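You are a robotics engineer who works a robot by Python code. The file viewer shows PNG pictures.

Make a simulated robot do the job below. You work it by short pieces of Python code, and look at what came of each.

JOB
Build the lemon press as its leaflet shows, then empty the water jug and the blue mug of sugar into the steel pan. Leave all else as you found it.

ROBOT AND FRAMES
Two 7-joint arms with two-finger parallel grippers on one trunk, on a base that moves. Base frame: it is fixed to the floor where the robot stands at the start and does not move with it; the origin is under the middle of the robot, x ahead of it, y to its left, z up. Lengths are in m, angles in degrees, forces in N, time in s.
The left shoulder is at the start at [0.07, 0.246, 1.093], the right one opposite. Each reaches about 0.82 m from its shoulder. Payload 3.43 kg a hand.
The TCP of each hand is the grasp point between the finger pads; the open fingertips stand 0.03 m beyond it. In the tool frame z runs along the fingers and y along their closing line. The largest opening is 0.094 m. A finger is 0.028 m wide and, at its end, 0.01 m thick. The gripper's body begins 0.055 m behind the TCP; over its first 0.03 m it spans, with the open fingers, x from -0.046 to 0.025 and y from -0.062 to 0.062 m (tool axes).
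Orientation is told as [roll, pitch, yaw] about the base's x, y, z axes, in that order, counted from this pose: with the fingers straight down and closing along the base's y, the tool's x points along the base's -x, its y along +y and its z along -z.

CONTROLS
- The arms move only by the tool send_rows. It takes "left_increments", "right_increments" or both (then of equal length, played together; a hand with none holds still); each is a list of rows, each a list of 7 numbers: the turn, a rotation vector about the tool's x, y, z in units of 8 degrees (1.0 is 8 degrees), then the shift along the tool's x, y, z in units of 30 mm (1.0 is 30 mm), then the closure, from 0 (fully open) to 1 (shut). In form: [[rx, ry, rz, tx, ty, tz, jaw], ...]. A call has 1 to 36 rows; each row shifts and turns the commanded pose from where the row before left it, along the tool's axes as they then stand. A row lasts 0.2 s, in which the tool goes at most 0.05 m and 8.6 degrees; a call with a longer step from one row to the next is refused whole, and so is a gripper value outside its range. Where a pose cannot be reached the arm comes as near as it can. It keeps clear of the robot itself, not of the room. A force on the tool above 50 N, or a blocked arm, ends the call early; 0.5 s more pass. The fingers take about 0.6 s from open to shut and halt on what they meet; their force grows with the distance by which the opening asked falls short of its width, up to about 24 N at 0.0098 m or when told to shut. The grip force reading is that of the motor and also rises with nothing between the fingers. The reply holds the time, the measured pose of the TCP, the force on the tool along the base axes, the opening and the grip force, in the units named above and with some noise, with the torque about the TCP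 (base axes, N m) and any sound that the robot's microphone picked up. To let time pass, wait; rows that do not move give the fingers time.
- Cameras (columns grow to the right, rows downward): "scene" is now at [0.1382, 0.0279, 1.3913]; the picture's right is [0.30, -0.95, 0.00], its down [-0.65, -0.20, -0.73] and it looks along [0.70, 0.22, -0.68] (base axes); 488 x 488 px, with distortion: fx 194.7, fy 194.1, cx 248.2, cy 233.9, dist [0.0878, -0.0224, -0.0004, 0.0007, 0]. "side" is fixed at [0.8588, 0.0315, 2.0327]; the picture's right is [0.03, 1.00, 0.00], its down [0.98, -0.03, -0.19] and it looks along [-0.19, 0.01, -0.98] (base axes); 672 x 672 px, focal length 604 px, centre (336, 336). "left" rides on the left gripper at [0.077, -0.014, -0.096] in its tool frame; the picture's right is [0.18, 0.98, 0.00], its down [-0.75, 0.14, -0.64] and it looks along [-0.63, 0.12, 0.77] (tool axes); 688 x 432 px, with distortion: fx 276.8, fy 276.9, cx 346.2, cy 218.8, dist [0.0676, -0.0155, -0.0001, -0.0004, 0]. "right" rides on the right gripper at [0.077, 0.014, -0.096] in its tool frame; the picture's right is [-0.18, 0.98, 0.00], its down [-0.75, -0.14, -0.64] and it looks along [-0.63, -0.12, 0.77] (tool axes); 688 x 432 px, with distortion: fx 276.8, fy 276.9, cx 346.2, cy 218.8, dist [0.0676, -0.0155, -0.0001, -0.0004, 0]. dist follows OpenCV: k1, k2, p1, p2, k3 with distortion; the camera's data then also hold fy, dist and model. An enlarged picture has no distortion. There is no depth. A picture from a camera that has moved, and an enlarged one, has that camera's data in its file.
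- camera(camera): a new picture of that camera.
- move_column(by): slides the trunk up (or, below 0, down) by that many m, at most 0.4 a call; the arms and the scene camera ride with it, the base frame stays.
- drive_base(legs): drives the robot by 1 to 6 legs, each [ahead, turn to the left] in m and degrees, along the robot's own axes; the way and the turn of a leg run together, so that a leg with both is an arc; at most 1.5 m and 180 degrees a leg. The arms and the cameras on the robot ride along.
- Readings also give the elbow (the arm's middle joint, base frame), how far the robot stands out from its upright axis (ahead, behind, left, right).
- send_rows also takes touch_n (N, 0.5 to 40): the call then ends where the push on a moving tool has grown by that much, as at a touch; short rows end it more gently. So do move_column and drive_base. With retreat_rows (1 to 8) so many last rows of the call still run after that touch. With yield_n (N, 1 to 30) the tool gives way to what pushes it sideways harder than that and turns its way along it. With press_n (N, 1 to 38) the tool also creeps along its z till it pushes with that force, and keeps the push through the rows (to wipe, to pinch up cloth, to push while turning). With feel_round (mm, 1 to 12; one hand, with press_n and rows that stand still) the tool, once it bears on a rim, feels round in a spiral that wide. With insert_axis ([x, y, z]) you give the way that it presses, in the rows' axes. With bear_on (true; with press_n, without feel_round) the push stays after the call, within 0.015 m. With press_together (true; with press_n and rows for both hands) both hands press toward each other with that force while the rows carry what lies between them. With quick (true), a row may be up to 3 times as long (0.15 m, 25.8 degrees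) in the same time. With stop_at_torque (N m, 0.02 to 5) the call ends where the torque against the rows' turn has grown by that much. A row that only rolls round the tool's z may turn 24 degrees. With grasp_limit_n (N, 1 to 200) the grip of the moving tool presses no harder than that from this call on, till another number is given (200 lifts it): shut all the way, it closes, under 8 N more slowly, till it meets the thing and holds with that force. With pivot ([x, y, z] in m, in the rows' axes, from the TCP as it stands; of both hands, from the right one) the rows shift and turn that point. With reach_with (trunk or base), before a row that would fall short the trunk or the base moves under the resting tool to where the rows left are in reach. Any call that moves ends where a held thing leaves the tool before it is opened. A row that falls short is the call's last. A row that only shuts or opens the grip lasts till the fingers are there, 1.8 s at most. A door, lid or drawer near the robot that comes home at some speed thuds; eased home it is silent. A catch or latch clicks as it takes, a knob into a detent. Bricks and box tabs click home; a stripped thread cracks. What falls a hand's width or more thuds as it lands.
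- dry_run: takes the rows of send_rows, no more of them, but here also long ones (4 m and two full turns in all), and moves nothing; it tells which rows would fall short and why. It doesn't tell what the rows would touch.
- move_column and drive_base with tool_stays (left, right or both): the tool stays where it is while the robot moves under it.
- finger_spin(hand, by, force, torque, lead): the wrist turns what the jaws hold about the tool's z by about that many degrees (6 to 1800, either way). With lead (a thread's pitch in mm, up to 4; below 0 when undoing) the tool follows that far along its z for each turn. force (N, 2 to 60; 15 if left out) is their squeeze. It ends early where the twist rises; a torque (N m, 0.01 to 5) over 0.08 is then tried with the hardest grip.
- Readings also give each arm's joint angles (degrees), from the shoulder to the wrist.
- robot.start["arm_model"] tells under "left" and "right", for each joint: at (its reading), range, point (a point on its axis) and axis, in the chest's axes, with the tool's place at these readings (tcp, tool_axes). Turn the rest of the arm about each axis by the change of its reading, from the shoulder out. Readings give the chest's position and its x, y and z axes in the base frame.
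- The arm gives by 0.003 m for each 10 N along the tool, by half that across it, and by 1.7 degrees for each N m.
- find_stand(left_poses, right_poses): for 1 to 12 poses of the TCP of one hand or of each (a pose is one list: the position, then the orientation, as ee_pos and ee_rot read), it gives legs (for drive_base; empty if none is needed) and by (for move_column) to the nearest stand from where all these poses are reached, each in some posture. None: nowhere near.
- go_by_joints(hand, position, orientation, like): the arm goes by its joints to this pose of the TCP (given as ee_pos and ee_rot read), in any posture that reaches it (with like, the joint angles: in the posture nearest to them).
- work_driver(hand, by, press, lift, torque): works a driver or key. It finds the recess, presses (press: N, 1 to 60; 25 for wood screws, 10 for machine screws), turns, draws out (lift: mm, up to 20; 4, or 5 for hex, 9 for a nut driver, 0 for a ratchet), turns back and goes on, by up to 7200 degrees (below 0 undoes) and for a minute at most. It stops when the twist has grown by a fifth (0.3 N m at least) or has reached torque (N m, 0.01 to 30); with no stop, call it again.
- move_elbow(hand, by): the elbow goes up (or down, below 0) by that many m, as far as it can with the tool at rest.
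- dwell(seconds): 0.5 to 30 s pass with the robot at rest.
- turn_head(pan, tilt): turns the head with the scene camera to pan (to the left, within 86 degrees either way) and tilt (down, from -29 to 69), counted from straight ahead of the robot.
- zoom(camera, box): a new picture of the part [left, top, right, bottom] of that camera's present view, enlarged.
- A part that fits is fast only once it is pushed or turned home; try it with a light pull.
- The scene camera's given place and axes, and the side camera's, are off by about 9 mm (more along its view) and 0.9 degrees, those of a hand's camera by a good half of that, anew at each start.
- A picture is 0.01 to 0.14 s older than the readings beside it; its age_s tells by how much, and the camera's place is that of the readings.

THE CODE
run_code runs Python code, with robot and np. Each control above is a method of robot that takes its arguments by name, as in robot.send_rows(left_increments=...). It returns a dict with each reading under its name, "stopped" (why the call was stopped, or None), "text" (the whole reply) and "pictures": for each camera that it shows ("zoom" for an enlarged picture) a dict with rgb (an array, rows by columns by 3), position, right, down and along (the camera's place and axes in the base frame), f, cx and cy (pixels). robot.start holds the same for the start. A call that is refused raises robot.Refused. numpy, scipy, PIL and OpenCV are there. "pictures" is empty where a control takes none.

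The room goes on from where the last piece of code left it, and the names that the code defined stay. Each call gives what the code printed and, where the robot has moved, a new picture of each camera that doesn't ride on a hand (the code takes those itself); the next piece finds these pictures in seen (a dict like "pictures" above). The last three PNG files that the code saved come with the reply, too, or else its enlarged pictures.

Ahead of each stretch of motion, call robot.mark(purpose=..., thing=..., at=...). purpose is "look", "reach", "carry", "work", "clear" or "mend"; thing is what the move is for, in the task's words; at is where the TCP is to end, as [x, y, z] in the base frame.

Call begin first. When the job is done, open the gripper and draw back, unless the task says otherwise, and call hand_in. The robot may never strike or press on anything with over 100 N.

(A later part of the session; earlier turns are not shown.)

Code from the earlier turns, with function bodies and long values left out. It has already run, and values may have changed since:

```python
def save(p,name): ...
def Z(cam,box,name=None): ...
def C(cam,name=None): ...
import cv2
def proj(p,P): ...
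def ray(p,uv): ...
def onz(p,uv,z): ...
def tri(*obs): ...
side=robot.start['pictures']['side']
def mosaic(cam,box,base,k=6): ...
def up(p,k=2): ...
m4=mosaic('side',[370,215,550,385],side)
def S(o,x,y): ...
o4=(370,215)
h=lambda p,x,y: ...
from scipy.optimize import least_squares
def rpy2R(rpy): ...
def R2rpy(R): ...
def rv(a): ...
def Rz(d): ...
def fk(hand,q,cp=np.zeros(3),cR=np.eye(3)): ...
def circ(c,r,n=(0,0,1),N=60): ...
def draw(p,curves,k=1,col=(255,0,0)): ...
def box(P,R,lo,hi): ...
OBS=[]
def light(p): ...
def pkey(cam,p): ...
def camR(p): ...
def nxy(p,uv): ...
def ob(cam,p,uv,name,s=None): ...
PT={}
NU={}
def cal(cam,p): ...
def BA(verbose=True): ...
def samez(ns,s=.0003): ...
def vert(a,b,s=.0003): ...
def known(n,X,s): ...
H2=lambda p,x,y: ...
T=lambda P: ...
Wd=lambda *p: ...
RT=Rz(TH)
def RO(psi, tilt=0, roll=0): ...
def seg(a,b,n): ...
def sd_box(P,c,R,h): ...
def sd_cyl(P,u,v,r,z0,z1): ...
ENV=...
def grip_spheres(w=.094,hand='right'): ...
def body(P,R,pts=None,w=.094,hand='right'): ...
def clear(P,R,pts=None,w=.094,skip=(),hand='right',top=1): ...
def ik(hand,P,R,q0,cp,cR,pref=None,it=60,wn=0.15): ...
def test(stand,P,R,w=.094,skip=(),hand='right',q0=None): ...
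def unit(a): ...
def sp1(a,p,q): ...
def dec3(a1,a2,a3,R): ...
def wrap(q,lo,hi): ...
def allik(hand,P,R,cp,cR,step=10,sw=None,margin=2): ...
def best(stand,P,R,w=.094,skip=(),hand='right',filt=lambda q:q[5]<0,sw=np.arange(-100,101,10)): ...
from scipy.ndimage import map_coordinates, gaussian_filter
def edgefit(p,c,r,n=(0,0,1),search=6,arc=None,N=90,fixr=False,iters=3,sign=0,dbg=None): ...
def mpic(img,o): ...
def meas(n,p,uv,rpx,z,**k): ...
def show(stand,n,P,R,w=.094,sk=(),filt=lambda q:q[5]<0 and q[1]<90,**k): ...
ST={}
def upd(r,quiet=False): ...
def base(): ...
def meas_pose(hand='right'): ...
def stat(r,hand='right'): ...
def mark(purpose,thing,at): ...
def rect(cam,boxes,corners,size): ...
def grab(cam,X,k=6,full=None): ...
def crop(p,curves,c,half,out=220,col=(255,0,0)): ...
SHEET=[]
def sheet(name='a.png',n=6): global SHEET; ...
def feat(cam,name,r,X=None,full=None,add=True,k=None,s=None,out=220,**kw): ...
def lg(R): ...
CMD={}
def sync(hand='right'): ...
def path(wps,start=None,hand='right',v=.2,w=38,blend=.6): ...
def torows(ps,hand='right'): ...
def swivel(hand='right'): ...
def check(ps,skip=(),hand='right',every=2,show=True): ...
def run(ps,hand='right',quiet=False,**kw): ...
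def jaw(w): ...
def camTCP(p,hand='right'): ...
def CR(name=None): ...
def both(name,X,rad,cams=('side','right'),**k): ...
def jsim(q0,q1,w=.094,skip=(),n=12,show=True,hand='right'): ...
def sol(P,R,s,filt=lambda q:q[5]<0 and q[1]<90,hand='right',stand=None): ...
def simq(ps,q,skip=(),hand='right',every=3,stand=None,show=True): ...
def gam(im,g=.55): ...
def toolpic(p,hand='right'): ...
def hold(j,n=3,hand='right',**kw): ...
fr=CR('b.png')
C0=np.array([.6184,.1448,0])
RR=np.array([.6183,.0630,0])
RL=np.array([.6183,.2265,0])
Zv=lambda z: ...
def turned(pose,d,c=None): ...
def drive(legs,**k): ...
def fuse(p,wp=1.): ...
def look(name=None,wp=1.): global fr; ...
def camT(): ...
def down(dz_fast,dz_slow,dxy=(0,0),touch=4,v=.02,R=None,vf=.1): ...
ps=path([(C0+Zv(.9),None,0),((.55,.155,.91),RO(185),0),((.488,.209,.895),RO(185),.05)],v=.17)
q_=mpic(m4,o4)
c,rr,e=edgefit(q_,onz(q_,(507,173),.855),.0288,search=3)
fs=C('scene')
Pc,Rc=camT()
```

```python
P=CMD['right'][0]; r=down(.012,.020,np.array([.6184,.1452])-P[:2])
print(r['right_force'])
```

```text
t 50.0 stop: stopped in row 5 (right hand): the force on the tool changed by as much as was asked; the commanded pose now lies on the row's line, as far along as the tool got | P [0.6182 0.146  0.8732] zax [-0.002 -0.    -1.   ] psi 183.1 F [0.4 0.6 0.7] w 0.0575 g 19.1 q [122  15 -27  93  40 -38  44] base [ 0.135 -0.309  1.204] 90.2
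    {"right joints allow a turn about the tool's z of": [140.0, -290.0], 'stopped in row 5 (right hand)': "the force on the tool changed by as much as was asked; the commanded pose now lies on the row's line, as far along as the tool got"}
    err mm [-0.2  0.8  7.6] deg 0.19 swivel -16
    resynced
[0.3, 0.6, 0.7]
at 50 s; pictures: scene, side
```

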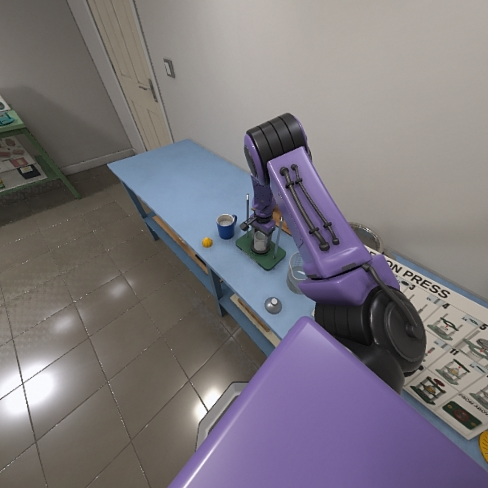

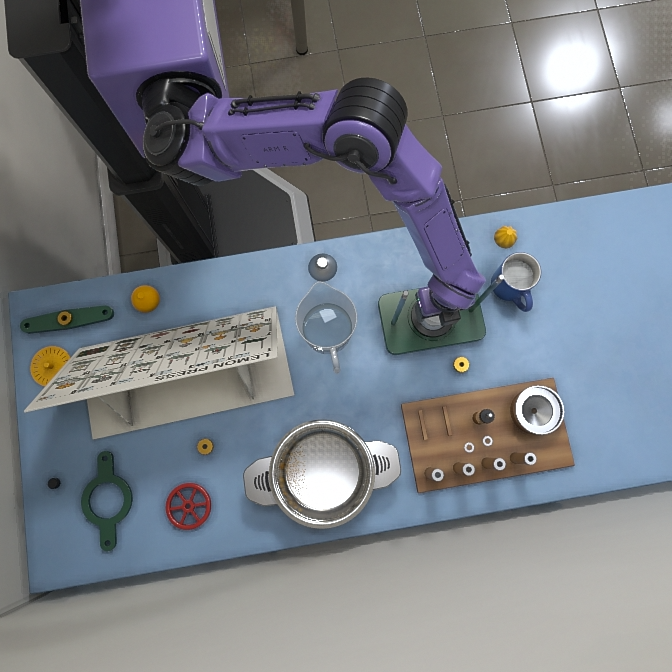

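```python
ENV['glass']=lambda P:np.minimum(sd_cyl(P,.6184,.145,.029,.8,.877),sd_cyl(P,.6184,.145,.05,.8,.813))
ENV['base']=lambda P:sd_box(P,np.array([.6184,.145,.79]),np.eye(3),np.array([.065,.108,.011]))
ENV['rack']=lambda P:sd_box(P,np.array([.873,.208,.785]),np.eye(3),np.array([.09,.16,.006]))
ENV['nut1']=lambda P:sd_cyl(P,.726,.186,.015,.78,.797)
for n in ['s1','s2','s3','s4','sp','rodRt','rodLt']: print(n,T(PT[n]))
Rs=RO(197,-65); S1=np.r_[T(PT['s1'])[:2],.873]; S2=np.r_[T(PT['s2'])[:2],.873]
st0=(CMD['right'][0],CMD['right'][1],.2)
d=path([(C0+Zv(1.10),None,.3),((.76,.1,1.12),RO(195,-25),.4),((.85,.06,1.0),RO(197,-60),.45),(S1-Rs[:,2]*.055+Zv(.005),Rs,.5)],start=st0)
q2=simq(d,ST['right_joint angles'],skip=['s1'],every=2)
e=path([(S1,None,.5),(S1+Zv(.13),None,.78),((.78,.07,1.15),RO(195,-65),.78),(RR+Zv(1.145),RO(192,-65),.78),(RR+Zv(.8825),None,.78)],start=d[-1]); q2=simq(e,q2,skip=['s1'],every=2)
f_=path([(RR+Zv(.8825)-RO(192,-65)[:,2]*.055,None,.6),((.565,.05,1.10),None,.5),((.75,.08,1.11),Rs,.5),((.85,.11,1.0),Rs,.5),(S2-Rs[:,2]*.055+Zv(.005),Rs,.5)],start=e[-1]); q2=simq(f_,q2,skip=['s1'],every=2)
g_=path([(S2,None,.5),(S2+Zv(.13),None,.78),((.78,.17,1.15),RO(197,-65),.78),(RL+Zv(1.145),RO(197,-65),.78),(RL+Zv(.8825),None,.78)],start=f_[-1]); q2=simq(g_,q2,skip=['s1','s2'],every=3)
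```

```text
s1 [0.9287 0.08   0.8899]
s2 [0.9288 0.1376 0.8899]
s3 [0.9286 0.1957 0.8899]
s4 [0.9284 0.2537 0.8899]
sp [0.8382 0.1984 0.8876]
rodRt [0.6181 0.0631 1.0452]
rodLt [0.6182 0.2269 1.0451]
   1 [0.618 0.146 0.9  ] [126  13 -29  95  40 -41  46] e0.000 sw-17 (0.007, 'glass', 'hand')
   3 [0.618 0.146 0.971] [136   8 -33  99  39 -49  50] e0.000 sw-17 (0.023, 'rodL', 'hand')
   5 [0.619 0.145 1.049] [144   4 -37  99  39 -60  56] e0.000 sw-18 (0.026, 'rodL', 'hand')
   7 [0.649 0.135 1.099] [149   2 -41  98  36 -63  54] e0.000 sw-19 (0.043, 'rodR', 'hand')
   9 [0.718 0.113 1.113] [149   3 -48 100  28 -50  41] e0.000 sw-21 (0.103, 'rodR', 'hand')
   11 [0.775 0.093 1.095] [147   5 -51 105  22 -26  28] e0.000 sw-22 (0.078, 'rodR', 'hand')
   13 [0.815 0.076 1.047] [140   9 -50 110  16   4  18] e0.000 sw-25 (0.04, 'rodR', 'hand')
   15 [0.849 0.064 0.99 ] [127  17 -47 107  12  30  15] e0.000 sw-29 (0.042, 'rodR', 'wrist')
   17 [0.873 0.064 0.927] [112  22 -42  97  14  40  14] e0.000 sw-35 (0.022, 'rodR', 'fore')
   19 [0.881 0.065 0.901] [105  24 -39  92  17  41  14] e0.000 sw-37 (0.013, 'rodR', 'fore')
worst (0.007, 'glass', 'hand', 0) rows 20 maxerr 0.000 maxdq 16
   1 [0.901 0.072 0.892] [102  27 -39  86  18  38  13] e0.000 sw-37 (0.015, 'rodR', 'fore')
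   3 [0.927 0.08  0.917] [105  29 -41  82  17  33  13] e0.000 sw-36 (0.014, 's2', 'hand')
   5 [0.921 0.08  0.988] [118  25 -47  91  13  30  14] e0.000 sw-32 (0.073, 'rodR', 'fore')
   7 [0.881 0.077 1.05 ] [129  15 -52 104  14  28  13] e0.000 sw-32 (0.077, 'rodR', 'wrist')
   9 [0.826 0.073 1.105] [136   1 -54 116  19  23  13] e0.000 sw-33 (0.057, 'rodR', 'hand')
   11 [0.763 0.069 1.142] [140 -15 -53 125  28  15  15] e0.000 sw-39 (0.045, 'rodR', 'hand')
   13 [0.688 0.066 1.147] [154 -22 -39 134  68  23 -27] e0.000 sw-32 (0.07, 'rodR', 'hand')
   15 [0.63  0.064 1.125] [160 -22 -24 139  79  35 -36] e0.000 sw-28 (0.06, 'rodR', 'hand')
   17 [0.618 0.063 1.058] [147 -21 -21 138  70  40 -19] e0.000 sw-29 (0.005, 'rodR', 'hand')
   19 [0.618 0.063 0.98 ] [130 -18 -20 132  62  46  -5] e0.000 sw-30 (0.004, 'rodR', 'hand')
   21 [0.618 0.063 0.91 ] [115 -15 -19 124  59  51   1] e0.000 sw-30 (0.004, 'rodR', 'hand')
   23 [0.618 0.063 0.883] [110 -14 -19 120  59  52   3] e0.000 sw-30 (0.004, 'rodR', 'hand')
worst (0.004, 'rodR', 'hand', 18) rows 24 maxerr 0.000 maxdq 30
   1 [0.597 0.058 0.895] [113 -16 -16 123  62  53   1] e0.000 sw-28 (0.008, 'rodR', 'hand')
   3 [0.57  0.052 0.948] [126 -20 -11 132  68  52  -5] e0.000 sw-25 (0.024, 'rodR', 'hand')
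   5 [0.567 0.051 1.024] [145 -22  -9 140  75  49 -17] e0.000 sw-24 (0.028, 'rodR', 'hand')
   7 [0.581 0.053 1.086] [159 -21 -11 143  78  45 -31] e0.000 sw-24 (0.031, 'rodR', 'hand')
   9 [0.642 0.062 1.104] [156 -17 -25 139  65  38 -26] e0.000 sw-24 (0.048, 'rodR', 'hand')
   11 [0.717 0.075 1.105] [151  -6 -37 131  46  36 -19] e0.000 sw-21 (0.019, 'rodR', 'hand')
   13 [0.779 0.089 1.077] [145   7 -41 120  34  37 -15] e0.000 sw-18 (0.005, 'rodR', 'hand')
   15 [0.828 0.104 1.021] [134  18 -39 107  29  40 -13] e0.000 sw-17 (0.016, 'rodR', 'wrist')
   17 [0.864 0.116 0.956] [121  27 -34  94  28  41 -12] e0.000 sw-18 (0.015, 'rodR', 'fore')
   19 [0.879 0.122 0.908] [111  31 -29  84  29  41 -12] e0.000 sw-19 (0.004, 'rodR', 'fore')
   20 [0.881 0.123 0.901] [110  32 -29  83  29  41 -12] e0.000 sw-19 (0.004, 'rodR', 'fore')
worst (-0.003, 'rodR', 'hand', 12) rows 21 maxerr 0.000 maxdq 10
   2 [0.916 0.134 0.898] [105  36 -27  72  33  35 -15] e0.000 sw-20 (0.011, 's3', 'hand')
   5 [0.92  0.139 0.991] [121  31 -37  81  36  29 -19] e0.000 sw-18 (0.071, 'rodR', 'fore')
   8 [0.851 0.154 1.079] [134  14 -42  96  50  26 -25] e0.000 sw-22 (0.083, 'rodR', 'wrist')
   11 [0.761 0.177 1.143] [139  -7 -43 106  82  19 -45] e0.000 sw-31 (0.075, 'rodL', 'hand')
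   14 [0.654 0.214 1.143] [143 -16 -30 108 101  33 -62] e0.000 sw-30 (0.083, 'rodL', 'hand')
   17 [0.618 0.227 1.061] [131 -21 -27 106  99  34 -49] e0.000 sw-34 (0.005, 'rodL', 'hand')
   20 [0.618 0.227 0.942] [110 -21 -30  97  94  35 -32] e0.000 sw-39 (0.004, 'rodL', 'hand')
   23 [0.618 0.227 0.883] [100 -19 -31  90  93  37 -28] e0.000 sw-40 (0.004, 'rodL', 'hand')
worst (0.004, 'rodL', 'hand', 18) rows 24 maxerr 0.000 maxdq 13
at 50 s; pictures: none, as the robot has not moved
```

```python
S1[2]=S2[2]=.872
for psi in (200,207):
    Rs=RO(psi,-65)
    d=path([(C0+Zv(1.10),None,.2),((.78,.10,1.12),RO(psi-3,-25),.4),((.905,.07,1.02),RO(psi,-60),.45),(S1-Rs[:,2]*.008+Zv(.05),Rs,.5)],start=st0)
    q2=simq(d,ST['right_joint angles'],skip=['s1','glass'],every=3)
    e=path([(S1,None,.5)],start=d[-1]); q2=simq(e,q2,skip=['s1'],every=3)
```

```text
2 [0.618 0.146 0.933] [131  11 -31  97  39 -45  48] e0.000 sw-17 (0.021, 'rodL', 'hand')
   5 [0.619 0.145 1.051] [145   4 -37  99  39 -61  56] e0.000 sw-18 (0.023, 'rodL', 'hand')
   8 [0.687 0.126 1.109] [149   3 -45  98  32 -58  47] e0.000 sw-19 (0.073, 'rodR', 'hand')
   11 [0.793 0.097 1.103] [148   9 -52  99  22 -31  26] e0.000 sw-20 (0.096, 'rodR', 'hand')
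   14 [0.875 0.077 1.042] [140  21 -51 101  12  12  10] e0.000 sw-19 (0.1, 'rodR', 'hand')
   17 [0.917 0.075 0.952] [119  32 -42  90   8  36   7] e0.000 sw-24 (0.038, 's2', 'hand')
   19 [0.922 0.078 0.925] [113  34 -38  86  10  39   6] e0.000 sw-26 (0.015, 's2', 'hand')
worst (0.015, 's2', 'hand', 19) rows 20 maxerr 0.000 maxdq 15
   2 [0.926 0.079 0.89 ] [105  37 -34  80  12  39   5] e0.000 sw-27 (0.008, 's2', 'hand')
   4 [0.929 0.08  0.872] [101  38 -31  76  13  39   5] e0.000 sw-28 (0.008, 's2', 'hand')
worst (0.008, 's2', 'hand', 1) rows 5 maxerr 0.000 maxdq 4
   2 [0.618 0.146 0.933] [131  11 -31  97  39 -45  48] e0.000 sw-17 (0.021, 'rodL', 'hand')
   5 [0.62  0.145 1.052] [145   4 -37  99  39 -61  56] e0.000 sw-18 (0.024, 'rodL', 'hand')
   8 [0.687 0.126 1.109] [150   4 -44  98  31 -57  44] e0.000 sw-18 (0.075, 'rodR', 'hand')
   11 [0.793 0.097 1.104] [152  11 -51 100  20 -29  18] e0.000 sw-15 (0.098, 'rodR', 'hand')
   14 [0.875 0.077 1.043] [149  28 -50 102   6  15  -2] e0.000 sw-8 (0.107, 'rodR', 'hand')
   17 [0.917 0.075 0.953] [133  45 -39  91  -5  41  -8] e0.000 sw-6 (0.039, 's2', 'hand')
   19 [0.922 0.077 0.925] [126  48 -34  87  -5  44  -9] e0.000 sw-6 (0.015, 's2', 'hand')
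worst (0.015, 's2', 'hand', 19) rows 20 maxerr 0.000 maxdq 15
   2 [0.926 0.079 0.89 ] [117  52 -27  81  -5  45 -10] e0.000 sw-5 (0.005, 's2', 'hand')
   4 [0.929 0.08  0.872] [112  53 -22  77  -5  45 -10] e0.000 sw-5 (0.005, 's2', 'hand')
worst (0.005, 's2', 'hand', 2) rows 5 maxerr 0.000 maxdq 4
at 50 s; pictures: none, as the robot has not moved
```

```python
Rs=RO(203,-65)
mark('clear','glass',C0+Zv(1.1))
hold(.2,1,quiet=True)
mark('reach','first steel sleeve',S1)
d=path([(C0+Zv(1.10),None,.2),((.78,.10,1.12),RO(200,-25),.4),((.905,.07,1.02),RO(203,-60),.45),(S1-Rs[:,2]*.008+Zv(.05),Rs,.55)])
t=robot.dry_run(right_increments=torows(d))['text']; print(t)
if 'every row' in t:
    run(d); look('b.png')
```

```text
every row is in reach
t 55.1 stop: None | P [0.9234 0.0748 0.9271] zax [ 0.836  0.353 -0.419] psi 202.8 F [0.2 0.8 0.1] w 0.042 g 0.1 q [118  39 -37  86   3  42   1] base [ 0.135 -0.309  1.204] 90.2
    {"right joints allow a turn about the tool's z of": [230.0, -360.0]}
    err mm [ 1.4 -2.4  1.7] deg 0.27 swivel -19
cam-cmd [-0.7 -2.1  1.7] [ 0.14 -0.09 -0.15] meas-cmd [ 1.4 -2.4  1.7] [ 0.16 -0.15 -0.17]
at 55 s; pictures: scene, side, b.png
```

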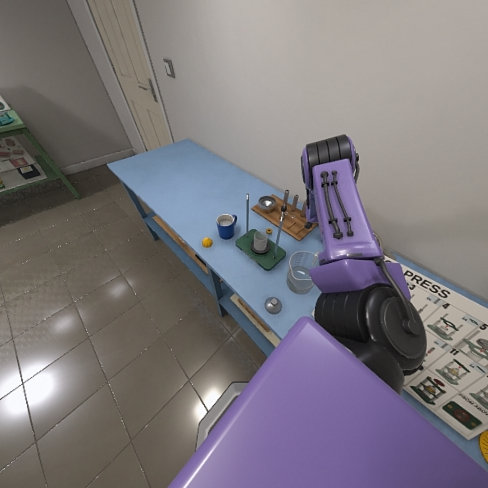

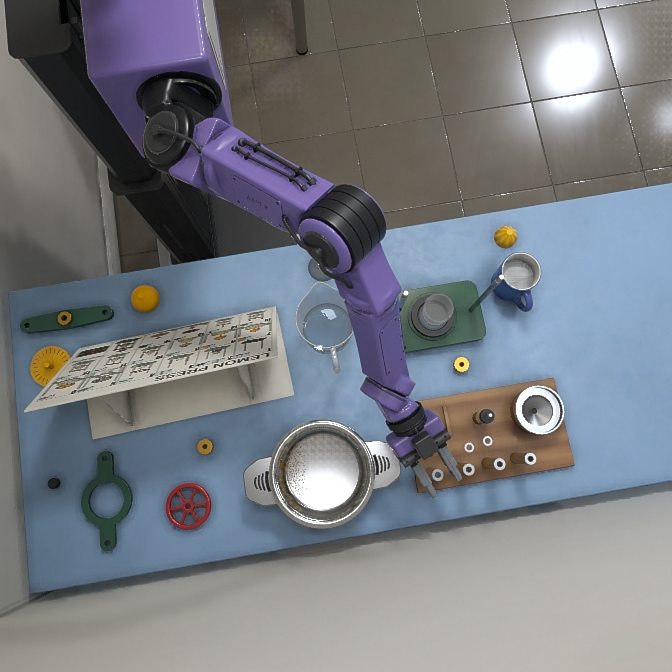

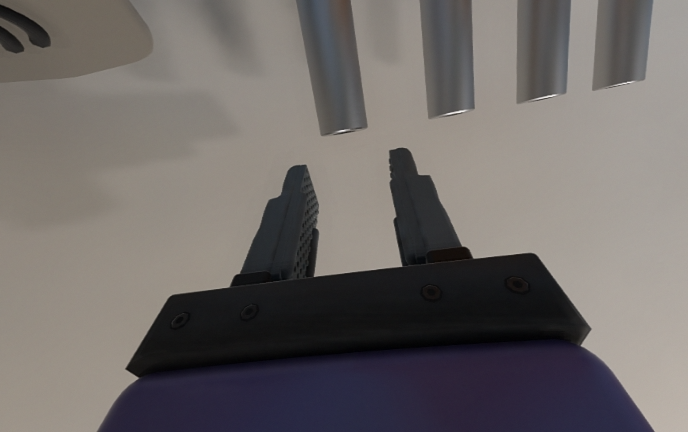

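```python
Zs={}
for n in ['s1','s2','s3','s4']:
    Zs[n]=grab('right',PT[n],6,fr); p=cal('right',Zs[n]); im=draw(p,[circ(PT[n],.0105),PT[n]]); print(n,proj(p,PT[n]))
    Zs[n+'i']=im[116:316,144:544]
save(np.vstack([np.hstack([Zs['s1i'],Zs['s2i']]),np.hstack([Zs['s3i'],Zs['s4i']])]),'a.png')
```

```text
s1 [[344.0104 214.6373]]
s2 [[346.8296 215.1894]]
s3 [[348.5158 216.0899]]
s4 [[347.6086 217.0688]]
at 55 s; pictures: a.png
```

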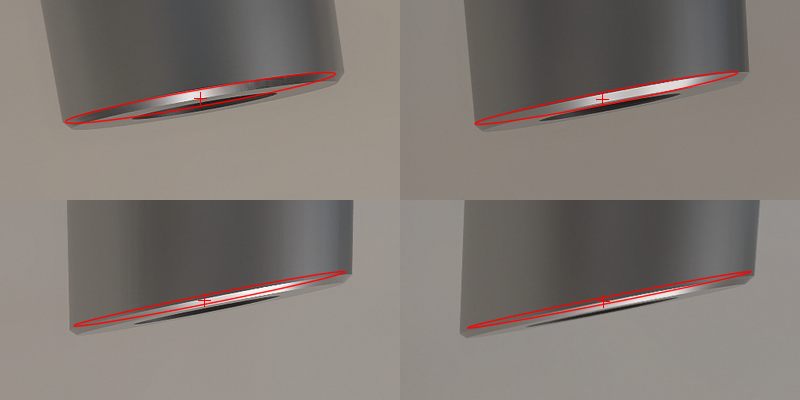

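```python
for n,uv in [('s1',(205,105.5)),('s2',(210,107.5)),('s3',(207,110)),('s4',(203,111.5))]: ob('right',Zs[n],(uv[0]+144.5,uv[1]+116.5),n)
BA(); print([T(PT[n]) for n in ['s1','s2','rodRt','rodLt']])
def rel(X,cam='right'):
    "table-frame place of a fitted world point, corrected for the pose noise of the last hand picture against my fused belief"
    P,R=camTCP(fr); n=NU.get(pkey('right',fr),np.zeros(6)); return T(X)-(P+T(n[3:]))+CMD['right'][0]
S1=np.r_[T(PT['s1'])[:2],.872]; print(rel(PT['s1']))
run(path([(S1,Rs,.55)],v=.08,blend=.4))
hold(1,1); look('b.png')
```

```text
cost 31.1 n 104 bad []
side [-0.4  -0.3   0.57] [-6.9  1.2  6.7]
scene [-0.39  0.2  -0.63] [ 0.2 -1.7  9.7]
left [ 0. -0.  0.] [-0.  0. -0.]
right [ 0.51 -0.2  -0.19] [-1.3  2.1 -5.1]
[array([0.9284, 0.0802, 0.8905]), array([0.9283, 0.1379, 0.8906]), array([0.6179, 0.0632, 1.0454]), array([0.6179, 0.2269, 1.0454])]
[0.9293 0.0809 0.89  ]
t 56.9 stop: None | P [0.9279 0.0793 0.8711] zax [ 0.836  0.353 -0.421] psi 202.8 F [0.8 0.5 0.5] w 0.042 g 0.2 q [104  43 -28  76   6  42   0] base [ 0.135 -0.309  1.204] 90.2
    {"right joints allow a turn about the tool's z of": [230.0, -360.0]}
    err mm [-0.5 -0.9 -0.9] deg 0.21 swivel -20
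t 57.5 stop: None | P [0.9281 0.0792 0.8711] zax [ 0.836  0.353 -0.421] psi 202.8 F [-0.5 -1.   0.3] w 0.0257 g 24.2 q [104  43 -28  76   6  42   0] base [ 0.135 -0.309  1.204] 90.2
    {'left_mean force': [-0.43, -0.31, 0.2], 'right_mean force': [0.15, 0.01, 0.23], "right joints allow a turn about the tool's z of": [230.0, -360.0]}
    err mm [-0.3 -1.  -0.9] deg 0.21 swivel -20
cam-cmd [-1.7 -0.6  0. ] [ 0.04 -0.06 -0.17] meas-cmd [-0.3 -1.  -0.9] [ 0.12 -0.06 -0.17]
at 58 s; pictures: scene, side, b.png
```

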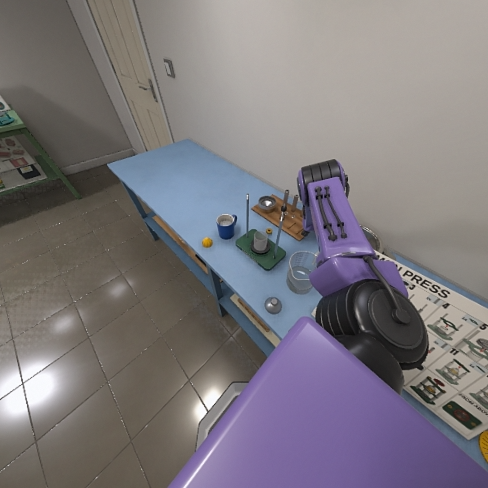

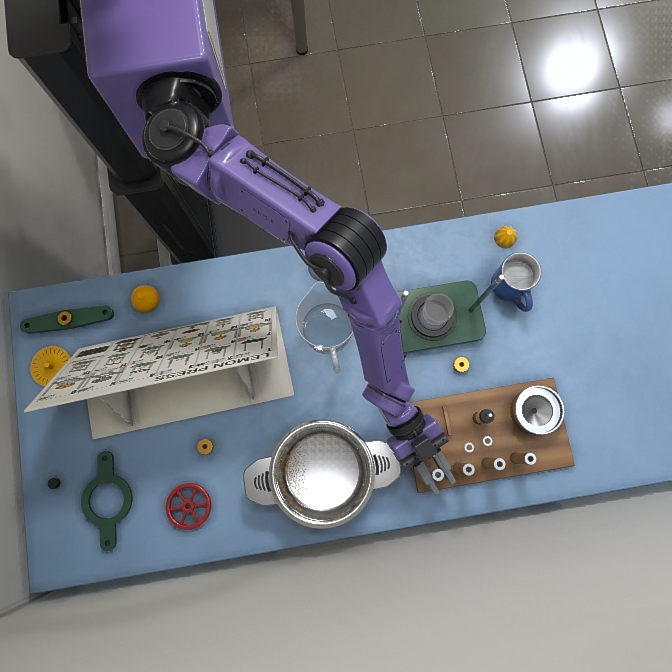

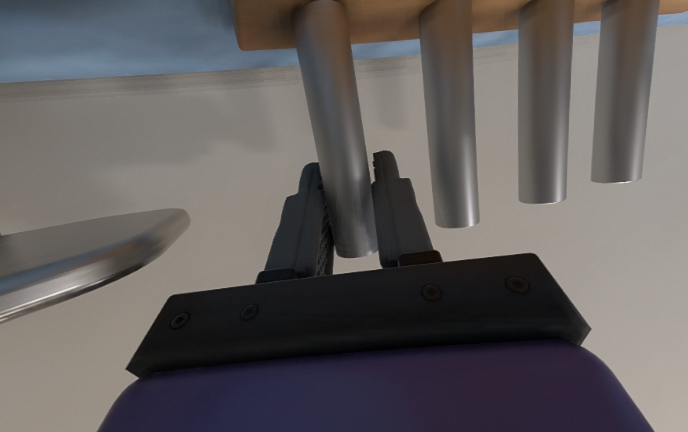

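```python
a=Z('right',[250,135,450,285]); b=grab('side',Wd(.925,.08,.885),6,side)
save(gam(a['rgb'],.6),'a.png'); save(cv2.resize(b['rgb'][136:536,136:536],(700,700),interpolation=cv2.INTER_CUBIC),'b.png')
```

```text
at 58 s; pictures: a.png, b.png
```

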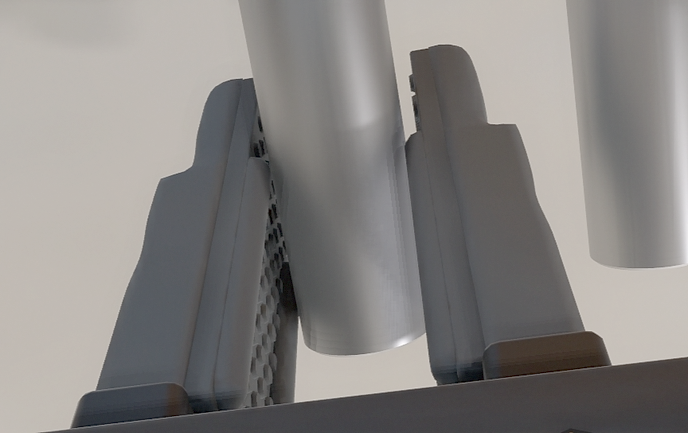

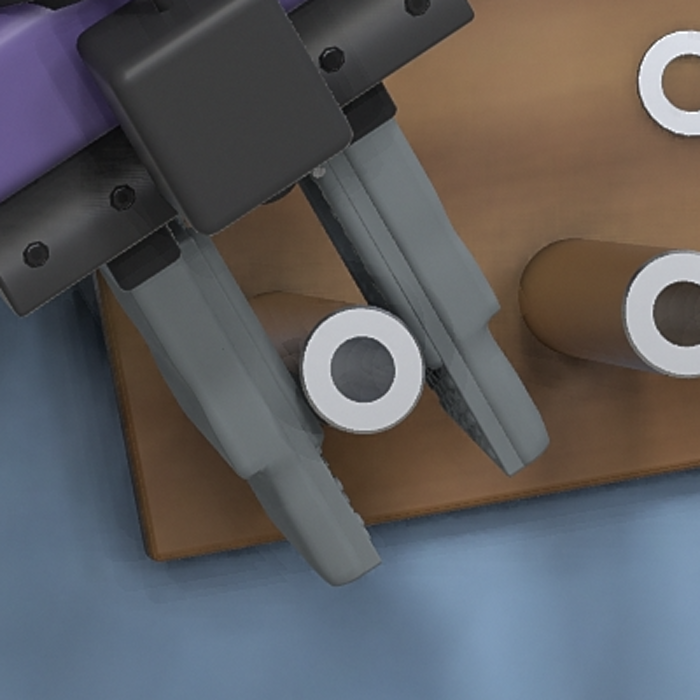

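```python
def sil(p,A,B,r,n=14):
    a=unit(B-A); X=np.linspace(A,B,n); d=X-p['position']; d=d-np.outer(d@a,a); L=np.linalg.norm(d,axis=1)[:,None]; d/=L; s=np.cross(a,d); k=r/L
    return [X-r*k*d+sg*r*np.sqrt(1-k*k)*s for sg in (1,-1)]
def cylfit(pics,A,B,r,search=8,fitr=False,prior=.01,rng=None,n=24,sides=(0,1),lock=False):
    A=np.array(A,float);B=np.array(B,float); a=unit(B-A); e1=unit(RT[:,0]-a*(a@RT[:,0])); e2=np.cross(a,e1); x=np.zeros(5)
    imgs=[gaussian_filter(np.sqrt(p['rgb'].astype(float)),(1,1,0)) for p in pics]
    def mod(x):
        y=x[:2] if lock else x[2:4]
        return A+x[0]*e1+x[1]*e2,B+y[0]*e1+y[1]*e2,r+(x[4] if fitr else 0)
    for it in range(3):
        E=[]
        for ip,(p,img) in enumerate(zip(pics,imgs)):
            for si,Ls in enumerate(sil(p,*mod(x),n)):
                if si not in sides: continue
                uv=proj(p,Ls); tg=unit(uv[-1]-uv[0]); nn=np.array([tg[1],-tg[0]]); sr=search if it==0 else max(2.5,search/(1+it*1.5)); s=np.arange(-sr,sr+.01,.25)
                X=uv[:,None,:]+s[None,:,None]*nn-.5
                V=np.stack([map_coordinates(img[...,k],[X[...,1],X[...,0]],order=1,mode='nearest') for k in range(3)],-1); g=np.linalg.norm(V[:,4:]-V[:,:-4],axis=2); k=g.argmax(1); ep=uv+s[2:-2][k][:,None]*nn
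                ok=(k>0)&(k<g.shape[1]-1)&(ep>2).all(1)&(ep[:,0]<img.shape[1]-2)&(ep[:,1]<img.shape[0]-2)&(g.max(1)>.08)
                E.append((p,si,ep,nn,ok))
        f=lambda x:np.concatenate([((proj(p,sil(p,*mod(x),n)[si])-ep)@nn)[ok] for p,si,ep,nn,ok in E]+[x/prior])
        so=least_squares(f,x,loss='cauchy',f_scale=.7,x_scale=1e-3); x=so.x
    return (*mod(x),float(np.median(np.abs(so.fun))),len(so.fun))
def zc(cam,X,k,full=None): return cal(cam,grab(cam,X,k,full))
for n in ['s2','s1']:
    A=PT[n]-Zv(.035);B=PT[n]-Zv(.095)
    pics=[zc('right',PT[n]-Zv(z),4,fr) for z in (.05,.085)]
    o=cylfit(pics,A,B,.011,search=10,fitr=(n=='s2'),prior=.0002 if n=='s2' else .01,lock=(n=='s2')); print(n,T(o[0]),T(o[1]),o[2:], 'ref',T(PT[n]))
    o=cylfit(pics,A,B,.011,search=10); print(n,T(o[0]),T(o[1]),o[2:])
    feat('side',n+'i',.0056,X=PT[n],full=side,search=6,add=False)
sheet('a.png')
```

```text
s2 [0.9283 0.1375 0.8556] [0.9283 0.1375 0.7956] (np.float64(0.010909386035940594), 0.24567052671350909, 64) ref [0.9283 0.1379 0.8906]
s2 [0.9291 0.1381 0.8556] [0.9295 0.1385 0.7956] (0.011, 0.23006520482555898, 66)
side s2i [0.9283 0.1381 0.8906] d [0.  0.1] D 11.2 e 0.24
s1 [0.9291 0.0805 0.8555] [0.9297 0.0804 0.7955] (0.011, 0.22004753202914804, 58) ref [0.9284 0.0802 0.8905]
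s1 [0.9291 0.0805 0.8555] [0.9297 0.0804 0.7955] (0.011, 0.22004753202914804, 58)
side s1i [0.9283 0.0807 0.8905] d [-0.1  0.5] D 11.2 e 0.24
at 58 s; pictures: a.png
```

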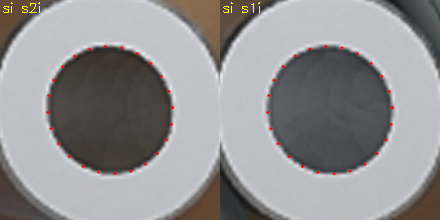

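```python
Pg,Rg,_=CMD['right']; print(Pg)
Rr_=Rz(-10)@Rg
mark('carry','first steel sleeve',RR+Zv(.882))
e=path([(Pg+Zv(.13),None,1),((.82,.07,1.15),Rz(-3)@Rg,1),((.68,.065,1.16),Rz(-8)@Rg,1),(RR+Zv(1.138),Rr_,1)],v=.17)
simq(e,ST['right_joint angles'],skip=['s1'],every=3)
t=robot.dry_run(right_increments=torows(e))['text']; print(t)
if 'every row' in t:
    run(e); look('b.png')
```

```text
[0.9277 0.0797 0.8717]
   2 [0.928 0.08  0.92 ] [116  40 -35  84   4  41   1] e0.000 sw-19 (0.032, 's2', 'hand')
   5 [0.915 0.079 1.014] [133  31 -46  96   4  35   1] e0.000 sw-17 (0.096, 'rodR', 'wrist')
   8 [0.861 0.074 1.093] [144  15 -51 110  10  30   1] e0.000 sw-19 (0.093, 'rodR', 'hand')
   11 [0.791 0.069 1.15 ] [149  -4 -52 123  22  22   3] e0.000 sw-26 (0.063, 'rodR', 'hand')
   14 [0.696 0.066 1.156] [154 -21 -41 134  60  20 -21] e0.000 sw-33 (0.073, 'rodR', 'hand')
   17 [0.624 0.063 1.14 ] [164 -22 -23 140  81  36 -42] e0.000 sw-26 (0.072, 'rodR', 'hand')
   18 [0.618 0.063 1.138] [164 -22 -21 140  82  37 -42] e0.000 sw-26 (0.069, 'rodR', 'hand')
worst (0.016, 'pan', 'hand', 0) rows 19 maxerr 0.000 maxdq 26
every row is in reach
t 62.4 stop: None | P [0.6189 0.0617 1.1384] zax [ 0.882  0.207 -0.423] psi 193.1 F [ 0.4  0.  -0.3] w 0.0254 g 24.1 q [167 -14 -19 140  74  46 -44] base [ 0.134 -0.309  1.204] 90.2
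    {"right joints allow a turn about the tool's z of": [220.0, -50.0]}
    err mm [ 0.6 -1.3  0.4] deg 0.26 swivel -17
cam-cmd [-0.3 -1.4 -0. ] [-0.01  0.04  0.34] meas-cmd [ 0.6 -1.3  0.4] [0.08 0.08 0.23]
at 62 s; pictures: scene, side, b.png
```

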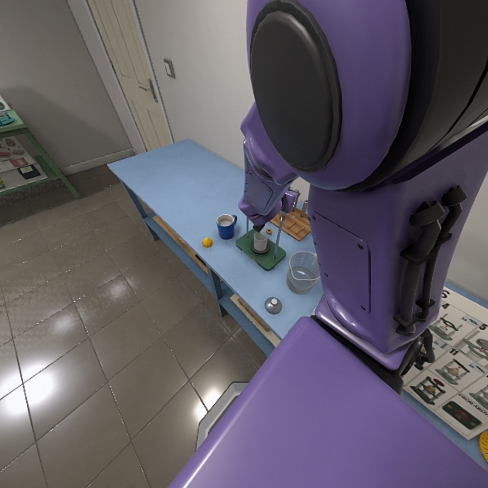

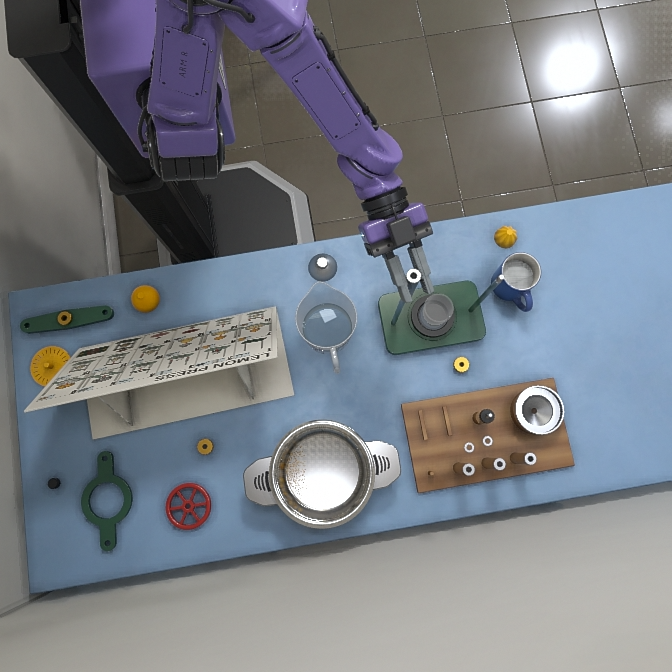

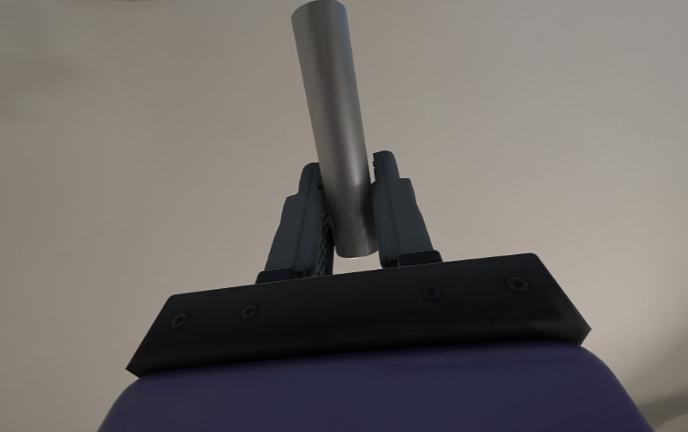

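```python
fs=C('scene'); Pc,Rc,_=CMD['right']
pics=[zc('right',Wd(Pc-Zv(z)),4,fr) for z in (.03,.065)]
Pcam,Rcam=camTCP(fr)
o=cylfit(pics,Wd(Pcam-Zv(.015)),Wd(Pcam-Zv(.075)),.01091,search=10); A_,B_=T(o[0])-Pcam+Pc,T(o[1])-Pcam+Pc; print('hand',A_,B_,o[3:],'tilt',np.degrees((A_-B_)[:2]/.06))
top,_=feat('side','top',.0056,X=Wd(Pc+Zv(.019)),full=side,search=8,add=False); sheet('n.png')
a=zc('side',Wd(RR+Zv(1.09)),6,side); b=zc('scene',Wd(RR+Zv(1.06)),6,fs)
cv=[circ(PT['rodRt'],.004),circ(Wd(B_[0],B_[1],Pc[2]-.081),.011)]+sil(a,PT['rodRb'],PT['rodRt'],.005)
cv2_=[circ(PT['rodRt'],.004),circ(Wd(B_[0],B_[1],Pc[2]-.081),.011)]
save(np.hstack([draw(a,cv,2)[372:972,372:972],draw(b,cv2_,2)[188:788,188:788]]),'a.png')
```

```text
hand [0.6201 0.0625 1.1231] [0.6204 0.0623 1.0631] (0.222073357410378, 59) tilt [-0.2998  0.1472]
side top [0.6208 0.0625 1.1571] d [2.4 0.4] D 11.2 e 0.18
at 62 s; pictures: n.png, a.png
```

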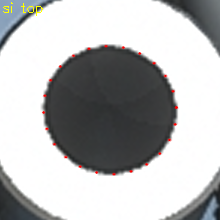

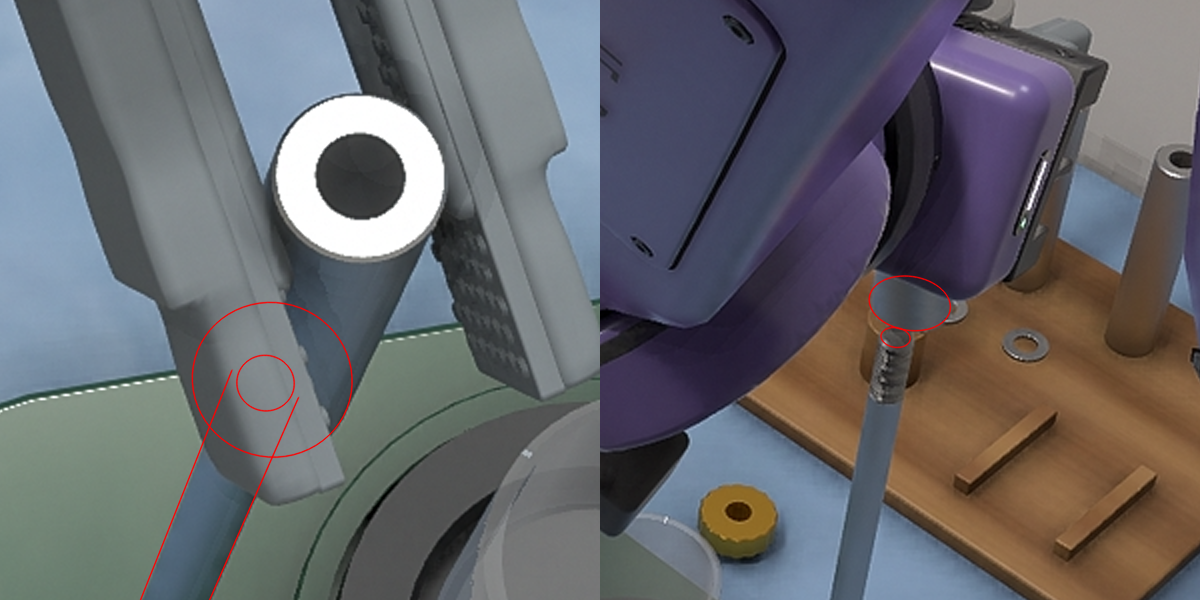

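```python
run(path([(CMD['right'][0]+[-.0027,.0009,-.007],None,1)],v=.03,blend=.2))
look(); Pc=CMD['right'][0]
top,_=feat('side','top',.0056,X=Wd(Pc+Zv(.019)),full=side,search=8,add=False); SHEET=[]
fs=C('scene'); b=zc('scene',Wd(RR+Zv(1.06)),6,fs)
o=cylfit([b],PT['rodRt']-Zv(.03),PT['rodRt']-Zv(.09),.005,search=6,lock=True,prior=.002); print('rod by scene',T(o[0]),o[3:])
save(draw(b,[circ(PT['rodRt'],.005),circ(Wd(T(top)[0],T(top)[1],Pc[2]-.081),.011)],3)[532:932,532:932],'a.png')
```

```text
t 63.6 stop: None | P [0.6166 0.0637 1.1294] zax [ 0.882  0.206 -0.424] psi 193.1 F [-0.2  0.1 -1. ] w 0.0254 g 23.8 q [166 -14 -18 140  73  46 -42] base [ 0.134 -0.309  1.204] 90.2
    {"right joints allow a turn about the tool's z of": [220.0, -40.0]}
    err mm [ 0.9  0.7 -1.7] deg 0.14 swivel -17
cam-cmd [-0.   0.8 -2.3] [0.03 0.06 0.05] meas-cmd [ 0.9  0.7 -1.7] [-0.05  0.12  0.06]
side top [0.6173 0.0639 1.1488] d [1.3 0.5] D 11.2 e 0.13
rod by scene [0.6182 0.063  1.0154] (0.24379654238603138, 51)
at 64 s; pictures: scene, side, a.png
```

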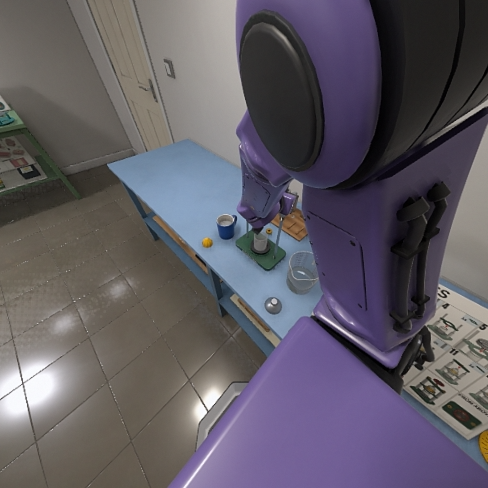

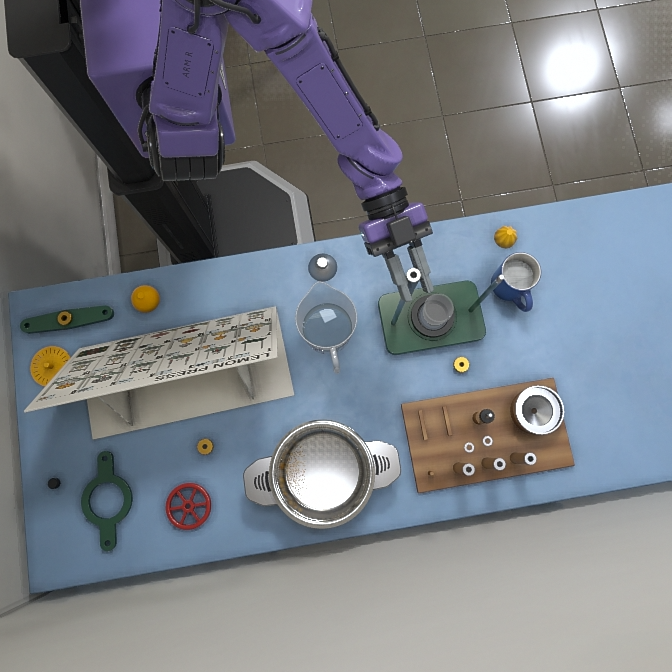

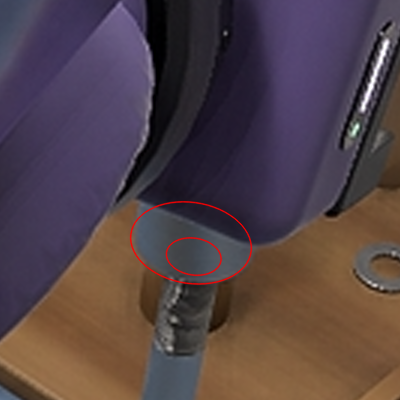

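```python
P=CMD['right'][0]+[.0006,-.0007,0]
r=run([(P-Zv(.001),CMD['right'][1],1)]+path([(P-Zv(.03),None,1)],start=(P-Zv(.001),CMD['right'][1],1),v=.02,blend=0),touch_n=6)
look(); print(r['right_wrist_torque'])
```

```text
t 65.9 stop: None | P [0.6174 0.0637 1.0998] zax [ 0.882  0.206 -0.424] psi 193.1 F [ 0.1  0.2 -0.8] w 0.0254 g 24.0 q [160 -12 -18 140  68  48 -34] base [ 0.134 -0.309  1.204] 90.2
    {"right joints allow a turn about the tool's z of": [230.0, -30.0]}
    err mm [0.8 0.9 0. ] deg 0.08 swivel -18
cam-cmd [-1.3 -0.9  0.7] [-0.05  0.12  0.01] meas-cmd [0.8 0.9 0. ] [-0.04  0.06  0.02]
[0.04, 0.0, 0.01]
at 66 s; pictures: scene, side
```

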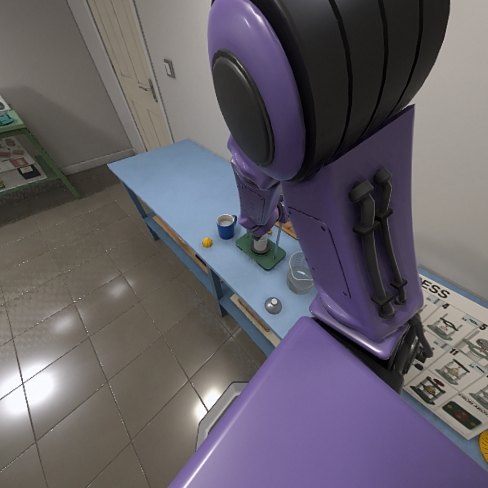

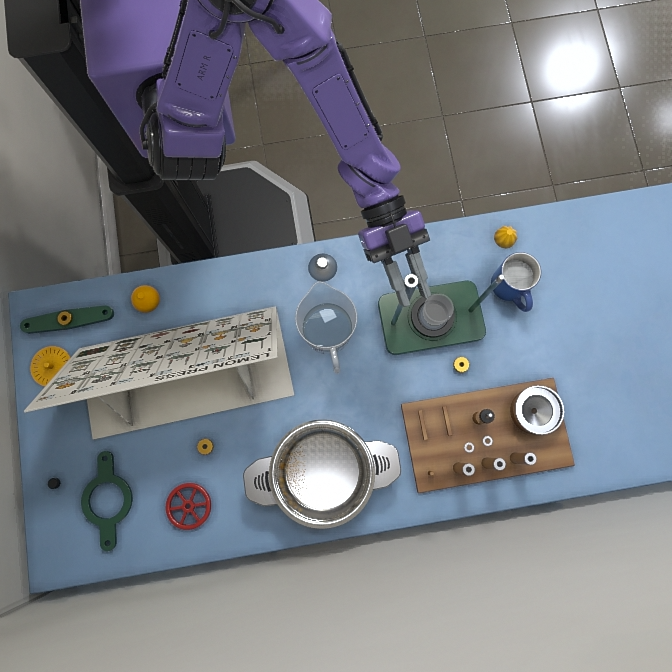

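```python
P=CMD['right'][0].copy()
r=run(path([(np.r_[P[:2],.99],None,1)],v=.06,blend=.4)); look()
if np.linalg.norm(r['right_force'])<6:
    r=run(path([(np.r_[P[:2],.892],None,1)],v=.06,blend=.4)); look()
    if np.linalg.norm(r['right_force'])<8: r=down(0,.016,touch=5)
look('b.png');
```

```text
t 69.0 stop: None | P [0.6182 0.0639 0.99  ] zax [ 0.883  0.205 -0.423] psi 193.0 F [-0.3  0.1 -1.2] w 0.0254 g 23.8 q [135  -7 -16 134  54  56 -12] base [ 0.134 -0.309  1.204] 90.2
    {"right joints allow a turn about the tool's z of": [280.0, -40.0]}
    err mm [ 1.7  1.1 -0. ] deg 0.14 swivel -18
cam-cmd [-1.3 -0.3  0.6] [-0.   -0.01  0.04] meas-cmd [ 1.7  1.1 -0. ] [ 0.05 -0.09 -0.1 ]
t 71.5 stop: None | P [0.6178 0.063  0.8921] zax [ 0.881  0.206 -0.426] psi 193.1 F [ 1.1 -0.7 -1.4] w 0.0254 g 24.1 q [114  -4 -14 122  50  63  -4] base [ 0.134 -0.309  1.204] 90.2
    {"right joints allow a turn about the tool's z of": [260.0, -80.0]}
    err mm [1.4 0.2 0.1] deg 0.14 swivel -19
cam-cmd [-0.   1.4  0.3] [-0.06  0.   -0.07] meas-cmd [1.4 0.2 0.1] [-0.05  0.13  0.03]
t 73.0 stop: stopped in row 4 (right hand): the force on the tool changed by as much as was asked; the commanded pose now lies on the row's line, as far along as the tool got | P [0.6181 0.0637 0.8806] zax [ 0.881  0.208 -0.424] psi 193.2 F [ 0.2 -0.1  0.5] w 0.0254 g 24.0 q [112  -4 -14 120  50  63  -4] base [ 0.135 -0.309  1.204] 90.2
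    {"right joints allow a turn about the tool's z of": [250.0, -90.0], 'stopped in row 4 (right hand)': "the force on the tool changed by as much as was asked; the commanded pose now lies on the row's line, as far along as the tool got"}
    err mm [1.2 0.4 4.5] deg 0.14 swivel -19
    resynced
cam-cmd [-2.5 -0.9  0.4] [-0.03  0.12 -0.1 ] meas-cmd [0. 0. 0.] [0. 0. 0.]
at 73 s; pictures: scene, side, b.png
```

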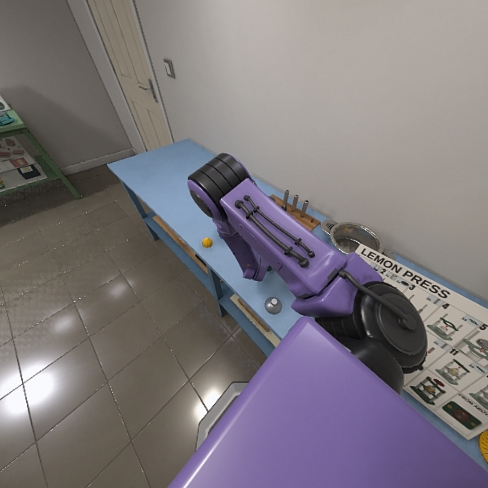

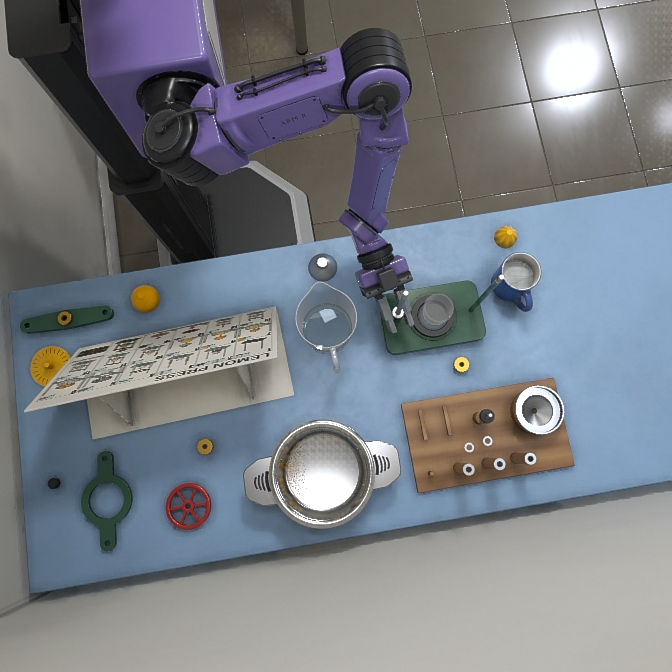

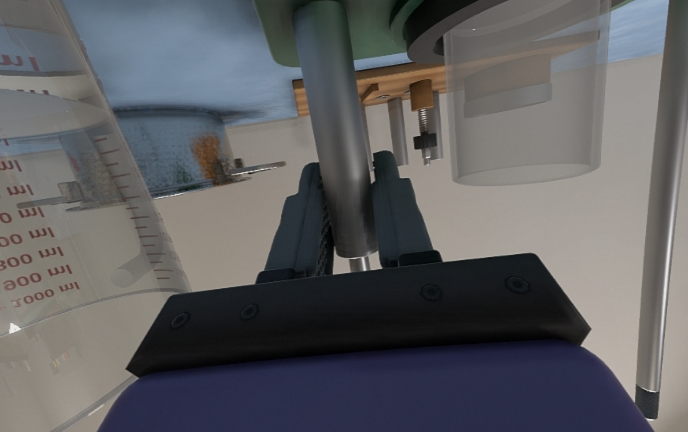

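```python
a=grab('right',Wd(.838,.198,.845),4,fr); b=grab('right',PT['rodLt']-Zv(.01),6,fr)
pa,pb=cal('right',a),cal('right',b)
im=draw(pa,[Wd(.838,.1984,z) for z in np.arange(.79,.895,.01)],2)[:,388:988]
save(gam(np.hstack([im,draw(pb,[circ(PT['rodLt'],.004),circ(PT['rodLt']-Zv(.02),.005)],2)[:,700:1300]]),.7),'a.png')
ENV['slR']=lambda P:sd_cyl(P,.618,.063,.011,.8,.90); del ENV['s1']
Pn,Rn,_=CMD['right']; S2=np.r_[T(PT['s2'])[:2],.872]; Rs2=RO(207,-65)
f_=path([(Pn-Rn[:,2]*.055,None,.6),((.57,.04,1.0),None,.6),((.60,.03,1.15),RO(198,-65),.55),((.80,.06,1.15),Rs2,.55),((.905,.12,1.03),Rs2,.55),(S2-Rs2[:,2]*.008+Zv(.05),Rs2,.55)],start=(Pn,Rn,.6))
q2=simq(f_,ST['right_joint angles'],skip=['s2'],every=2)
q2=simq(path([(S2,None,.55)],start=f_[-1]),q2,skip=['s2'])
```

```text
1 [0.596 0.058 0.894] [116  -6 -11 124  53  65  -5] e0.000 sw-17 (0.007, 'slR', 'hand')
   3 [0.571 0.047 0.948] [128  -9  -7 134  57  65  -9] e0.000 sw-14 (0.021, 'rodR', 'hand')
   5 [0.576 0.039 1.024] [147 -10  -8 143  60  60 -17] e0.001 sw-14 (0.015, 'rodR', 'hand')
   7 [0.591 0.033 1.1  ] [162 -15 -14 143  71  48 -35] e0.025 sw-18 (0.033, 'rodR', 'hand')
   9 [0.632 0.035 1.145] [169 -17 -26 143  66  35 -38] e0.020 sw-20 (0.077, 'rodR', 'hand')
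   11 [0.706 0.046 1.15 ] [169  -5 -39 139  34  36 -25] e0.000 sw-11 (0.074, 'rodR', 'hand')
   13 [0.78  0.059 1.144] [167  10 -47 128  19  35 -24] e0.000 sw-3 (0.065, 'rodR', 'hand')
   15 [0.838 0.082 1.107] [161  23 -47 115  13  36 -24] e0.000 sw1 (0.078, 'rodR', 'hand')
   17 [0.884 0.108 1.05 ] [150  36 -42 100  10  37 -24] e0.000 sw2 (0.088, 'rodR', 'wrist')
   19 [0.912 0.126 0.983] [136  46 -33  87   8  38 -25] e0.000 sw4 (0.071, 's3', 'hand')
   21 [0.921 0.134 0.933] [124  51 -23  78   7  40 -25] e0.000 sw5 (0.022, 's3', 'hand')
   22 [0.922 0.135 0.925] [122  52 -21  77   7  40 -25] e0.000 sw5 (0.017, 's3', 'hand')
worst (0.007, 'slR', 'hand', 0) rows 23 maxerr 0.026 maxdq 18
   2 [0.926 0.137 0.89 ] [111  53 -14  70   6  40 -24] e0.000 sw4 (0.008, 's3', 'hand')
   4 [0.928 0.138 0.872] [105  54 -10  67   6  39 -23] e0.000 sw3 (0.007, 's3', 'hand')
worst (0.007, 's3', 'hand', 3) rows 5 maxerr 0.000 maxdq 5
at 73 s; pictures: a.png
```

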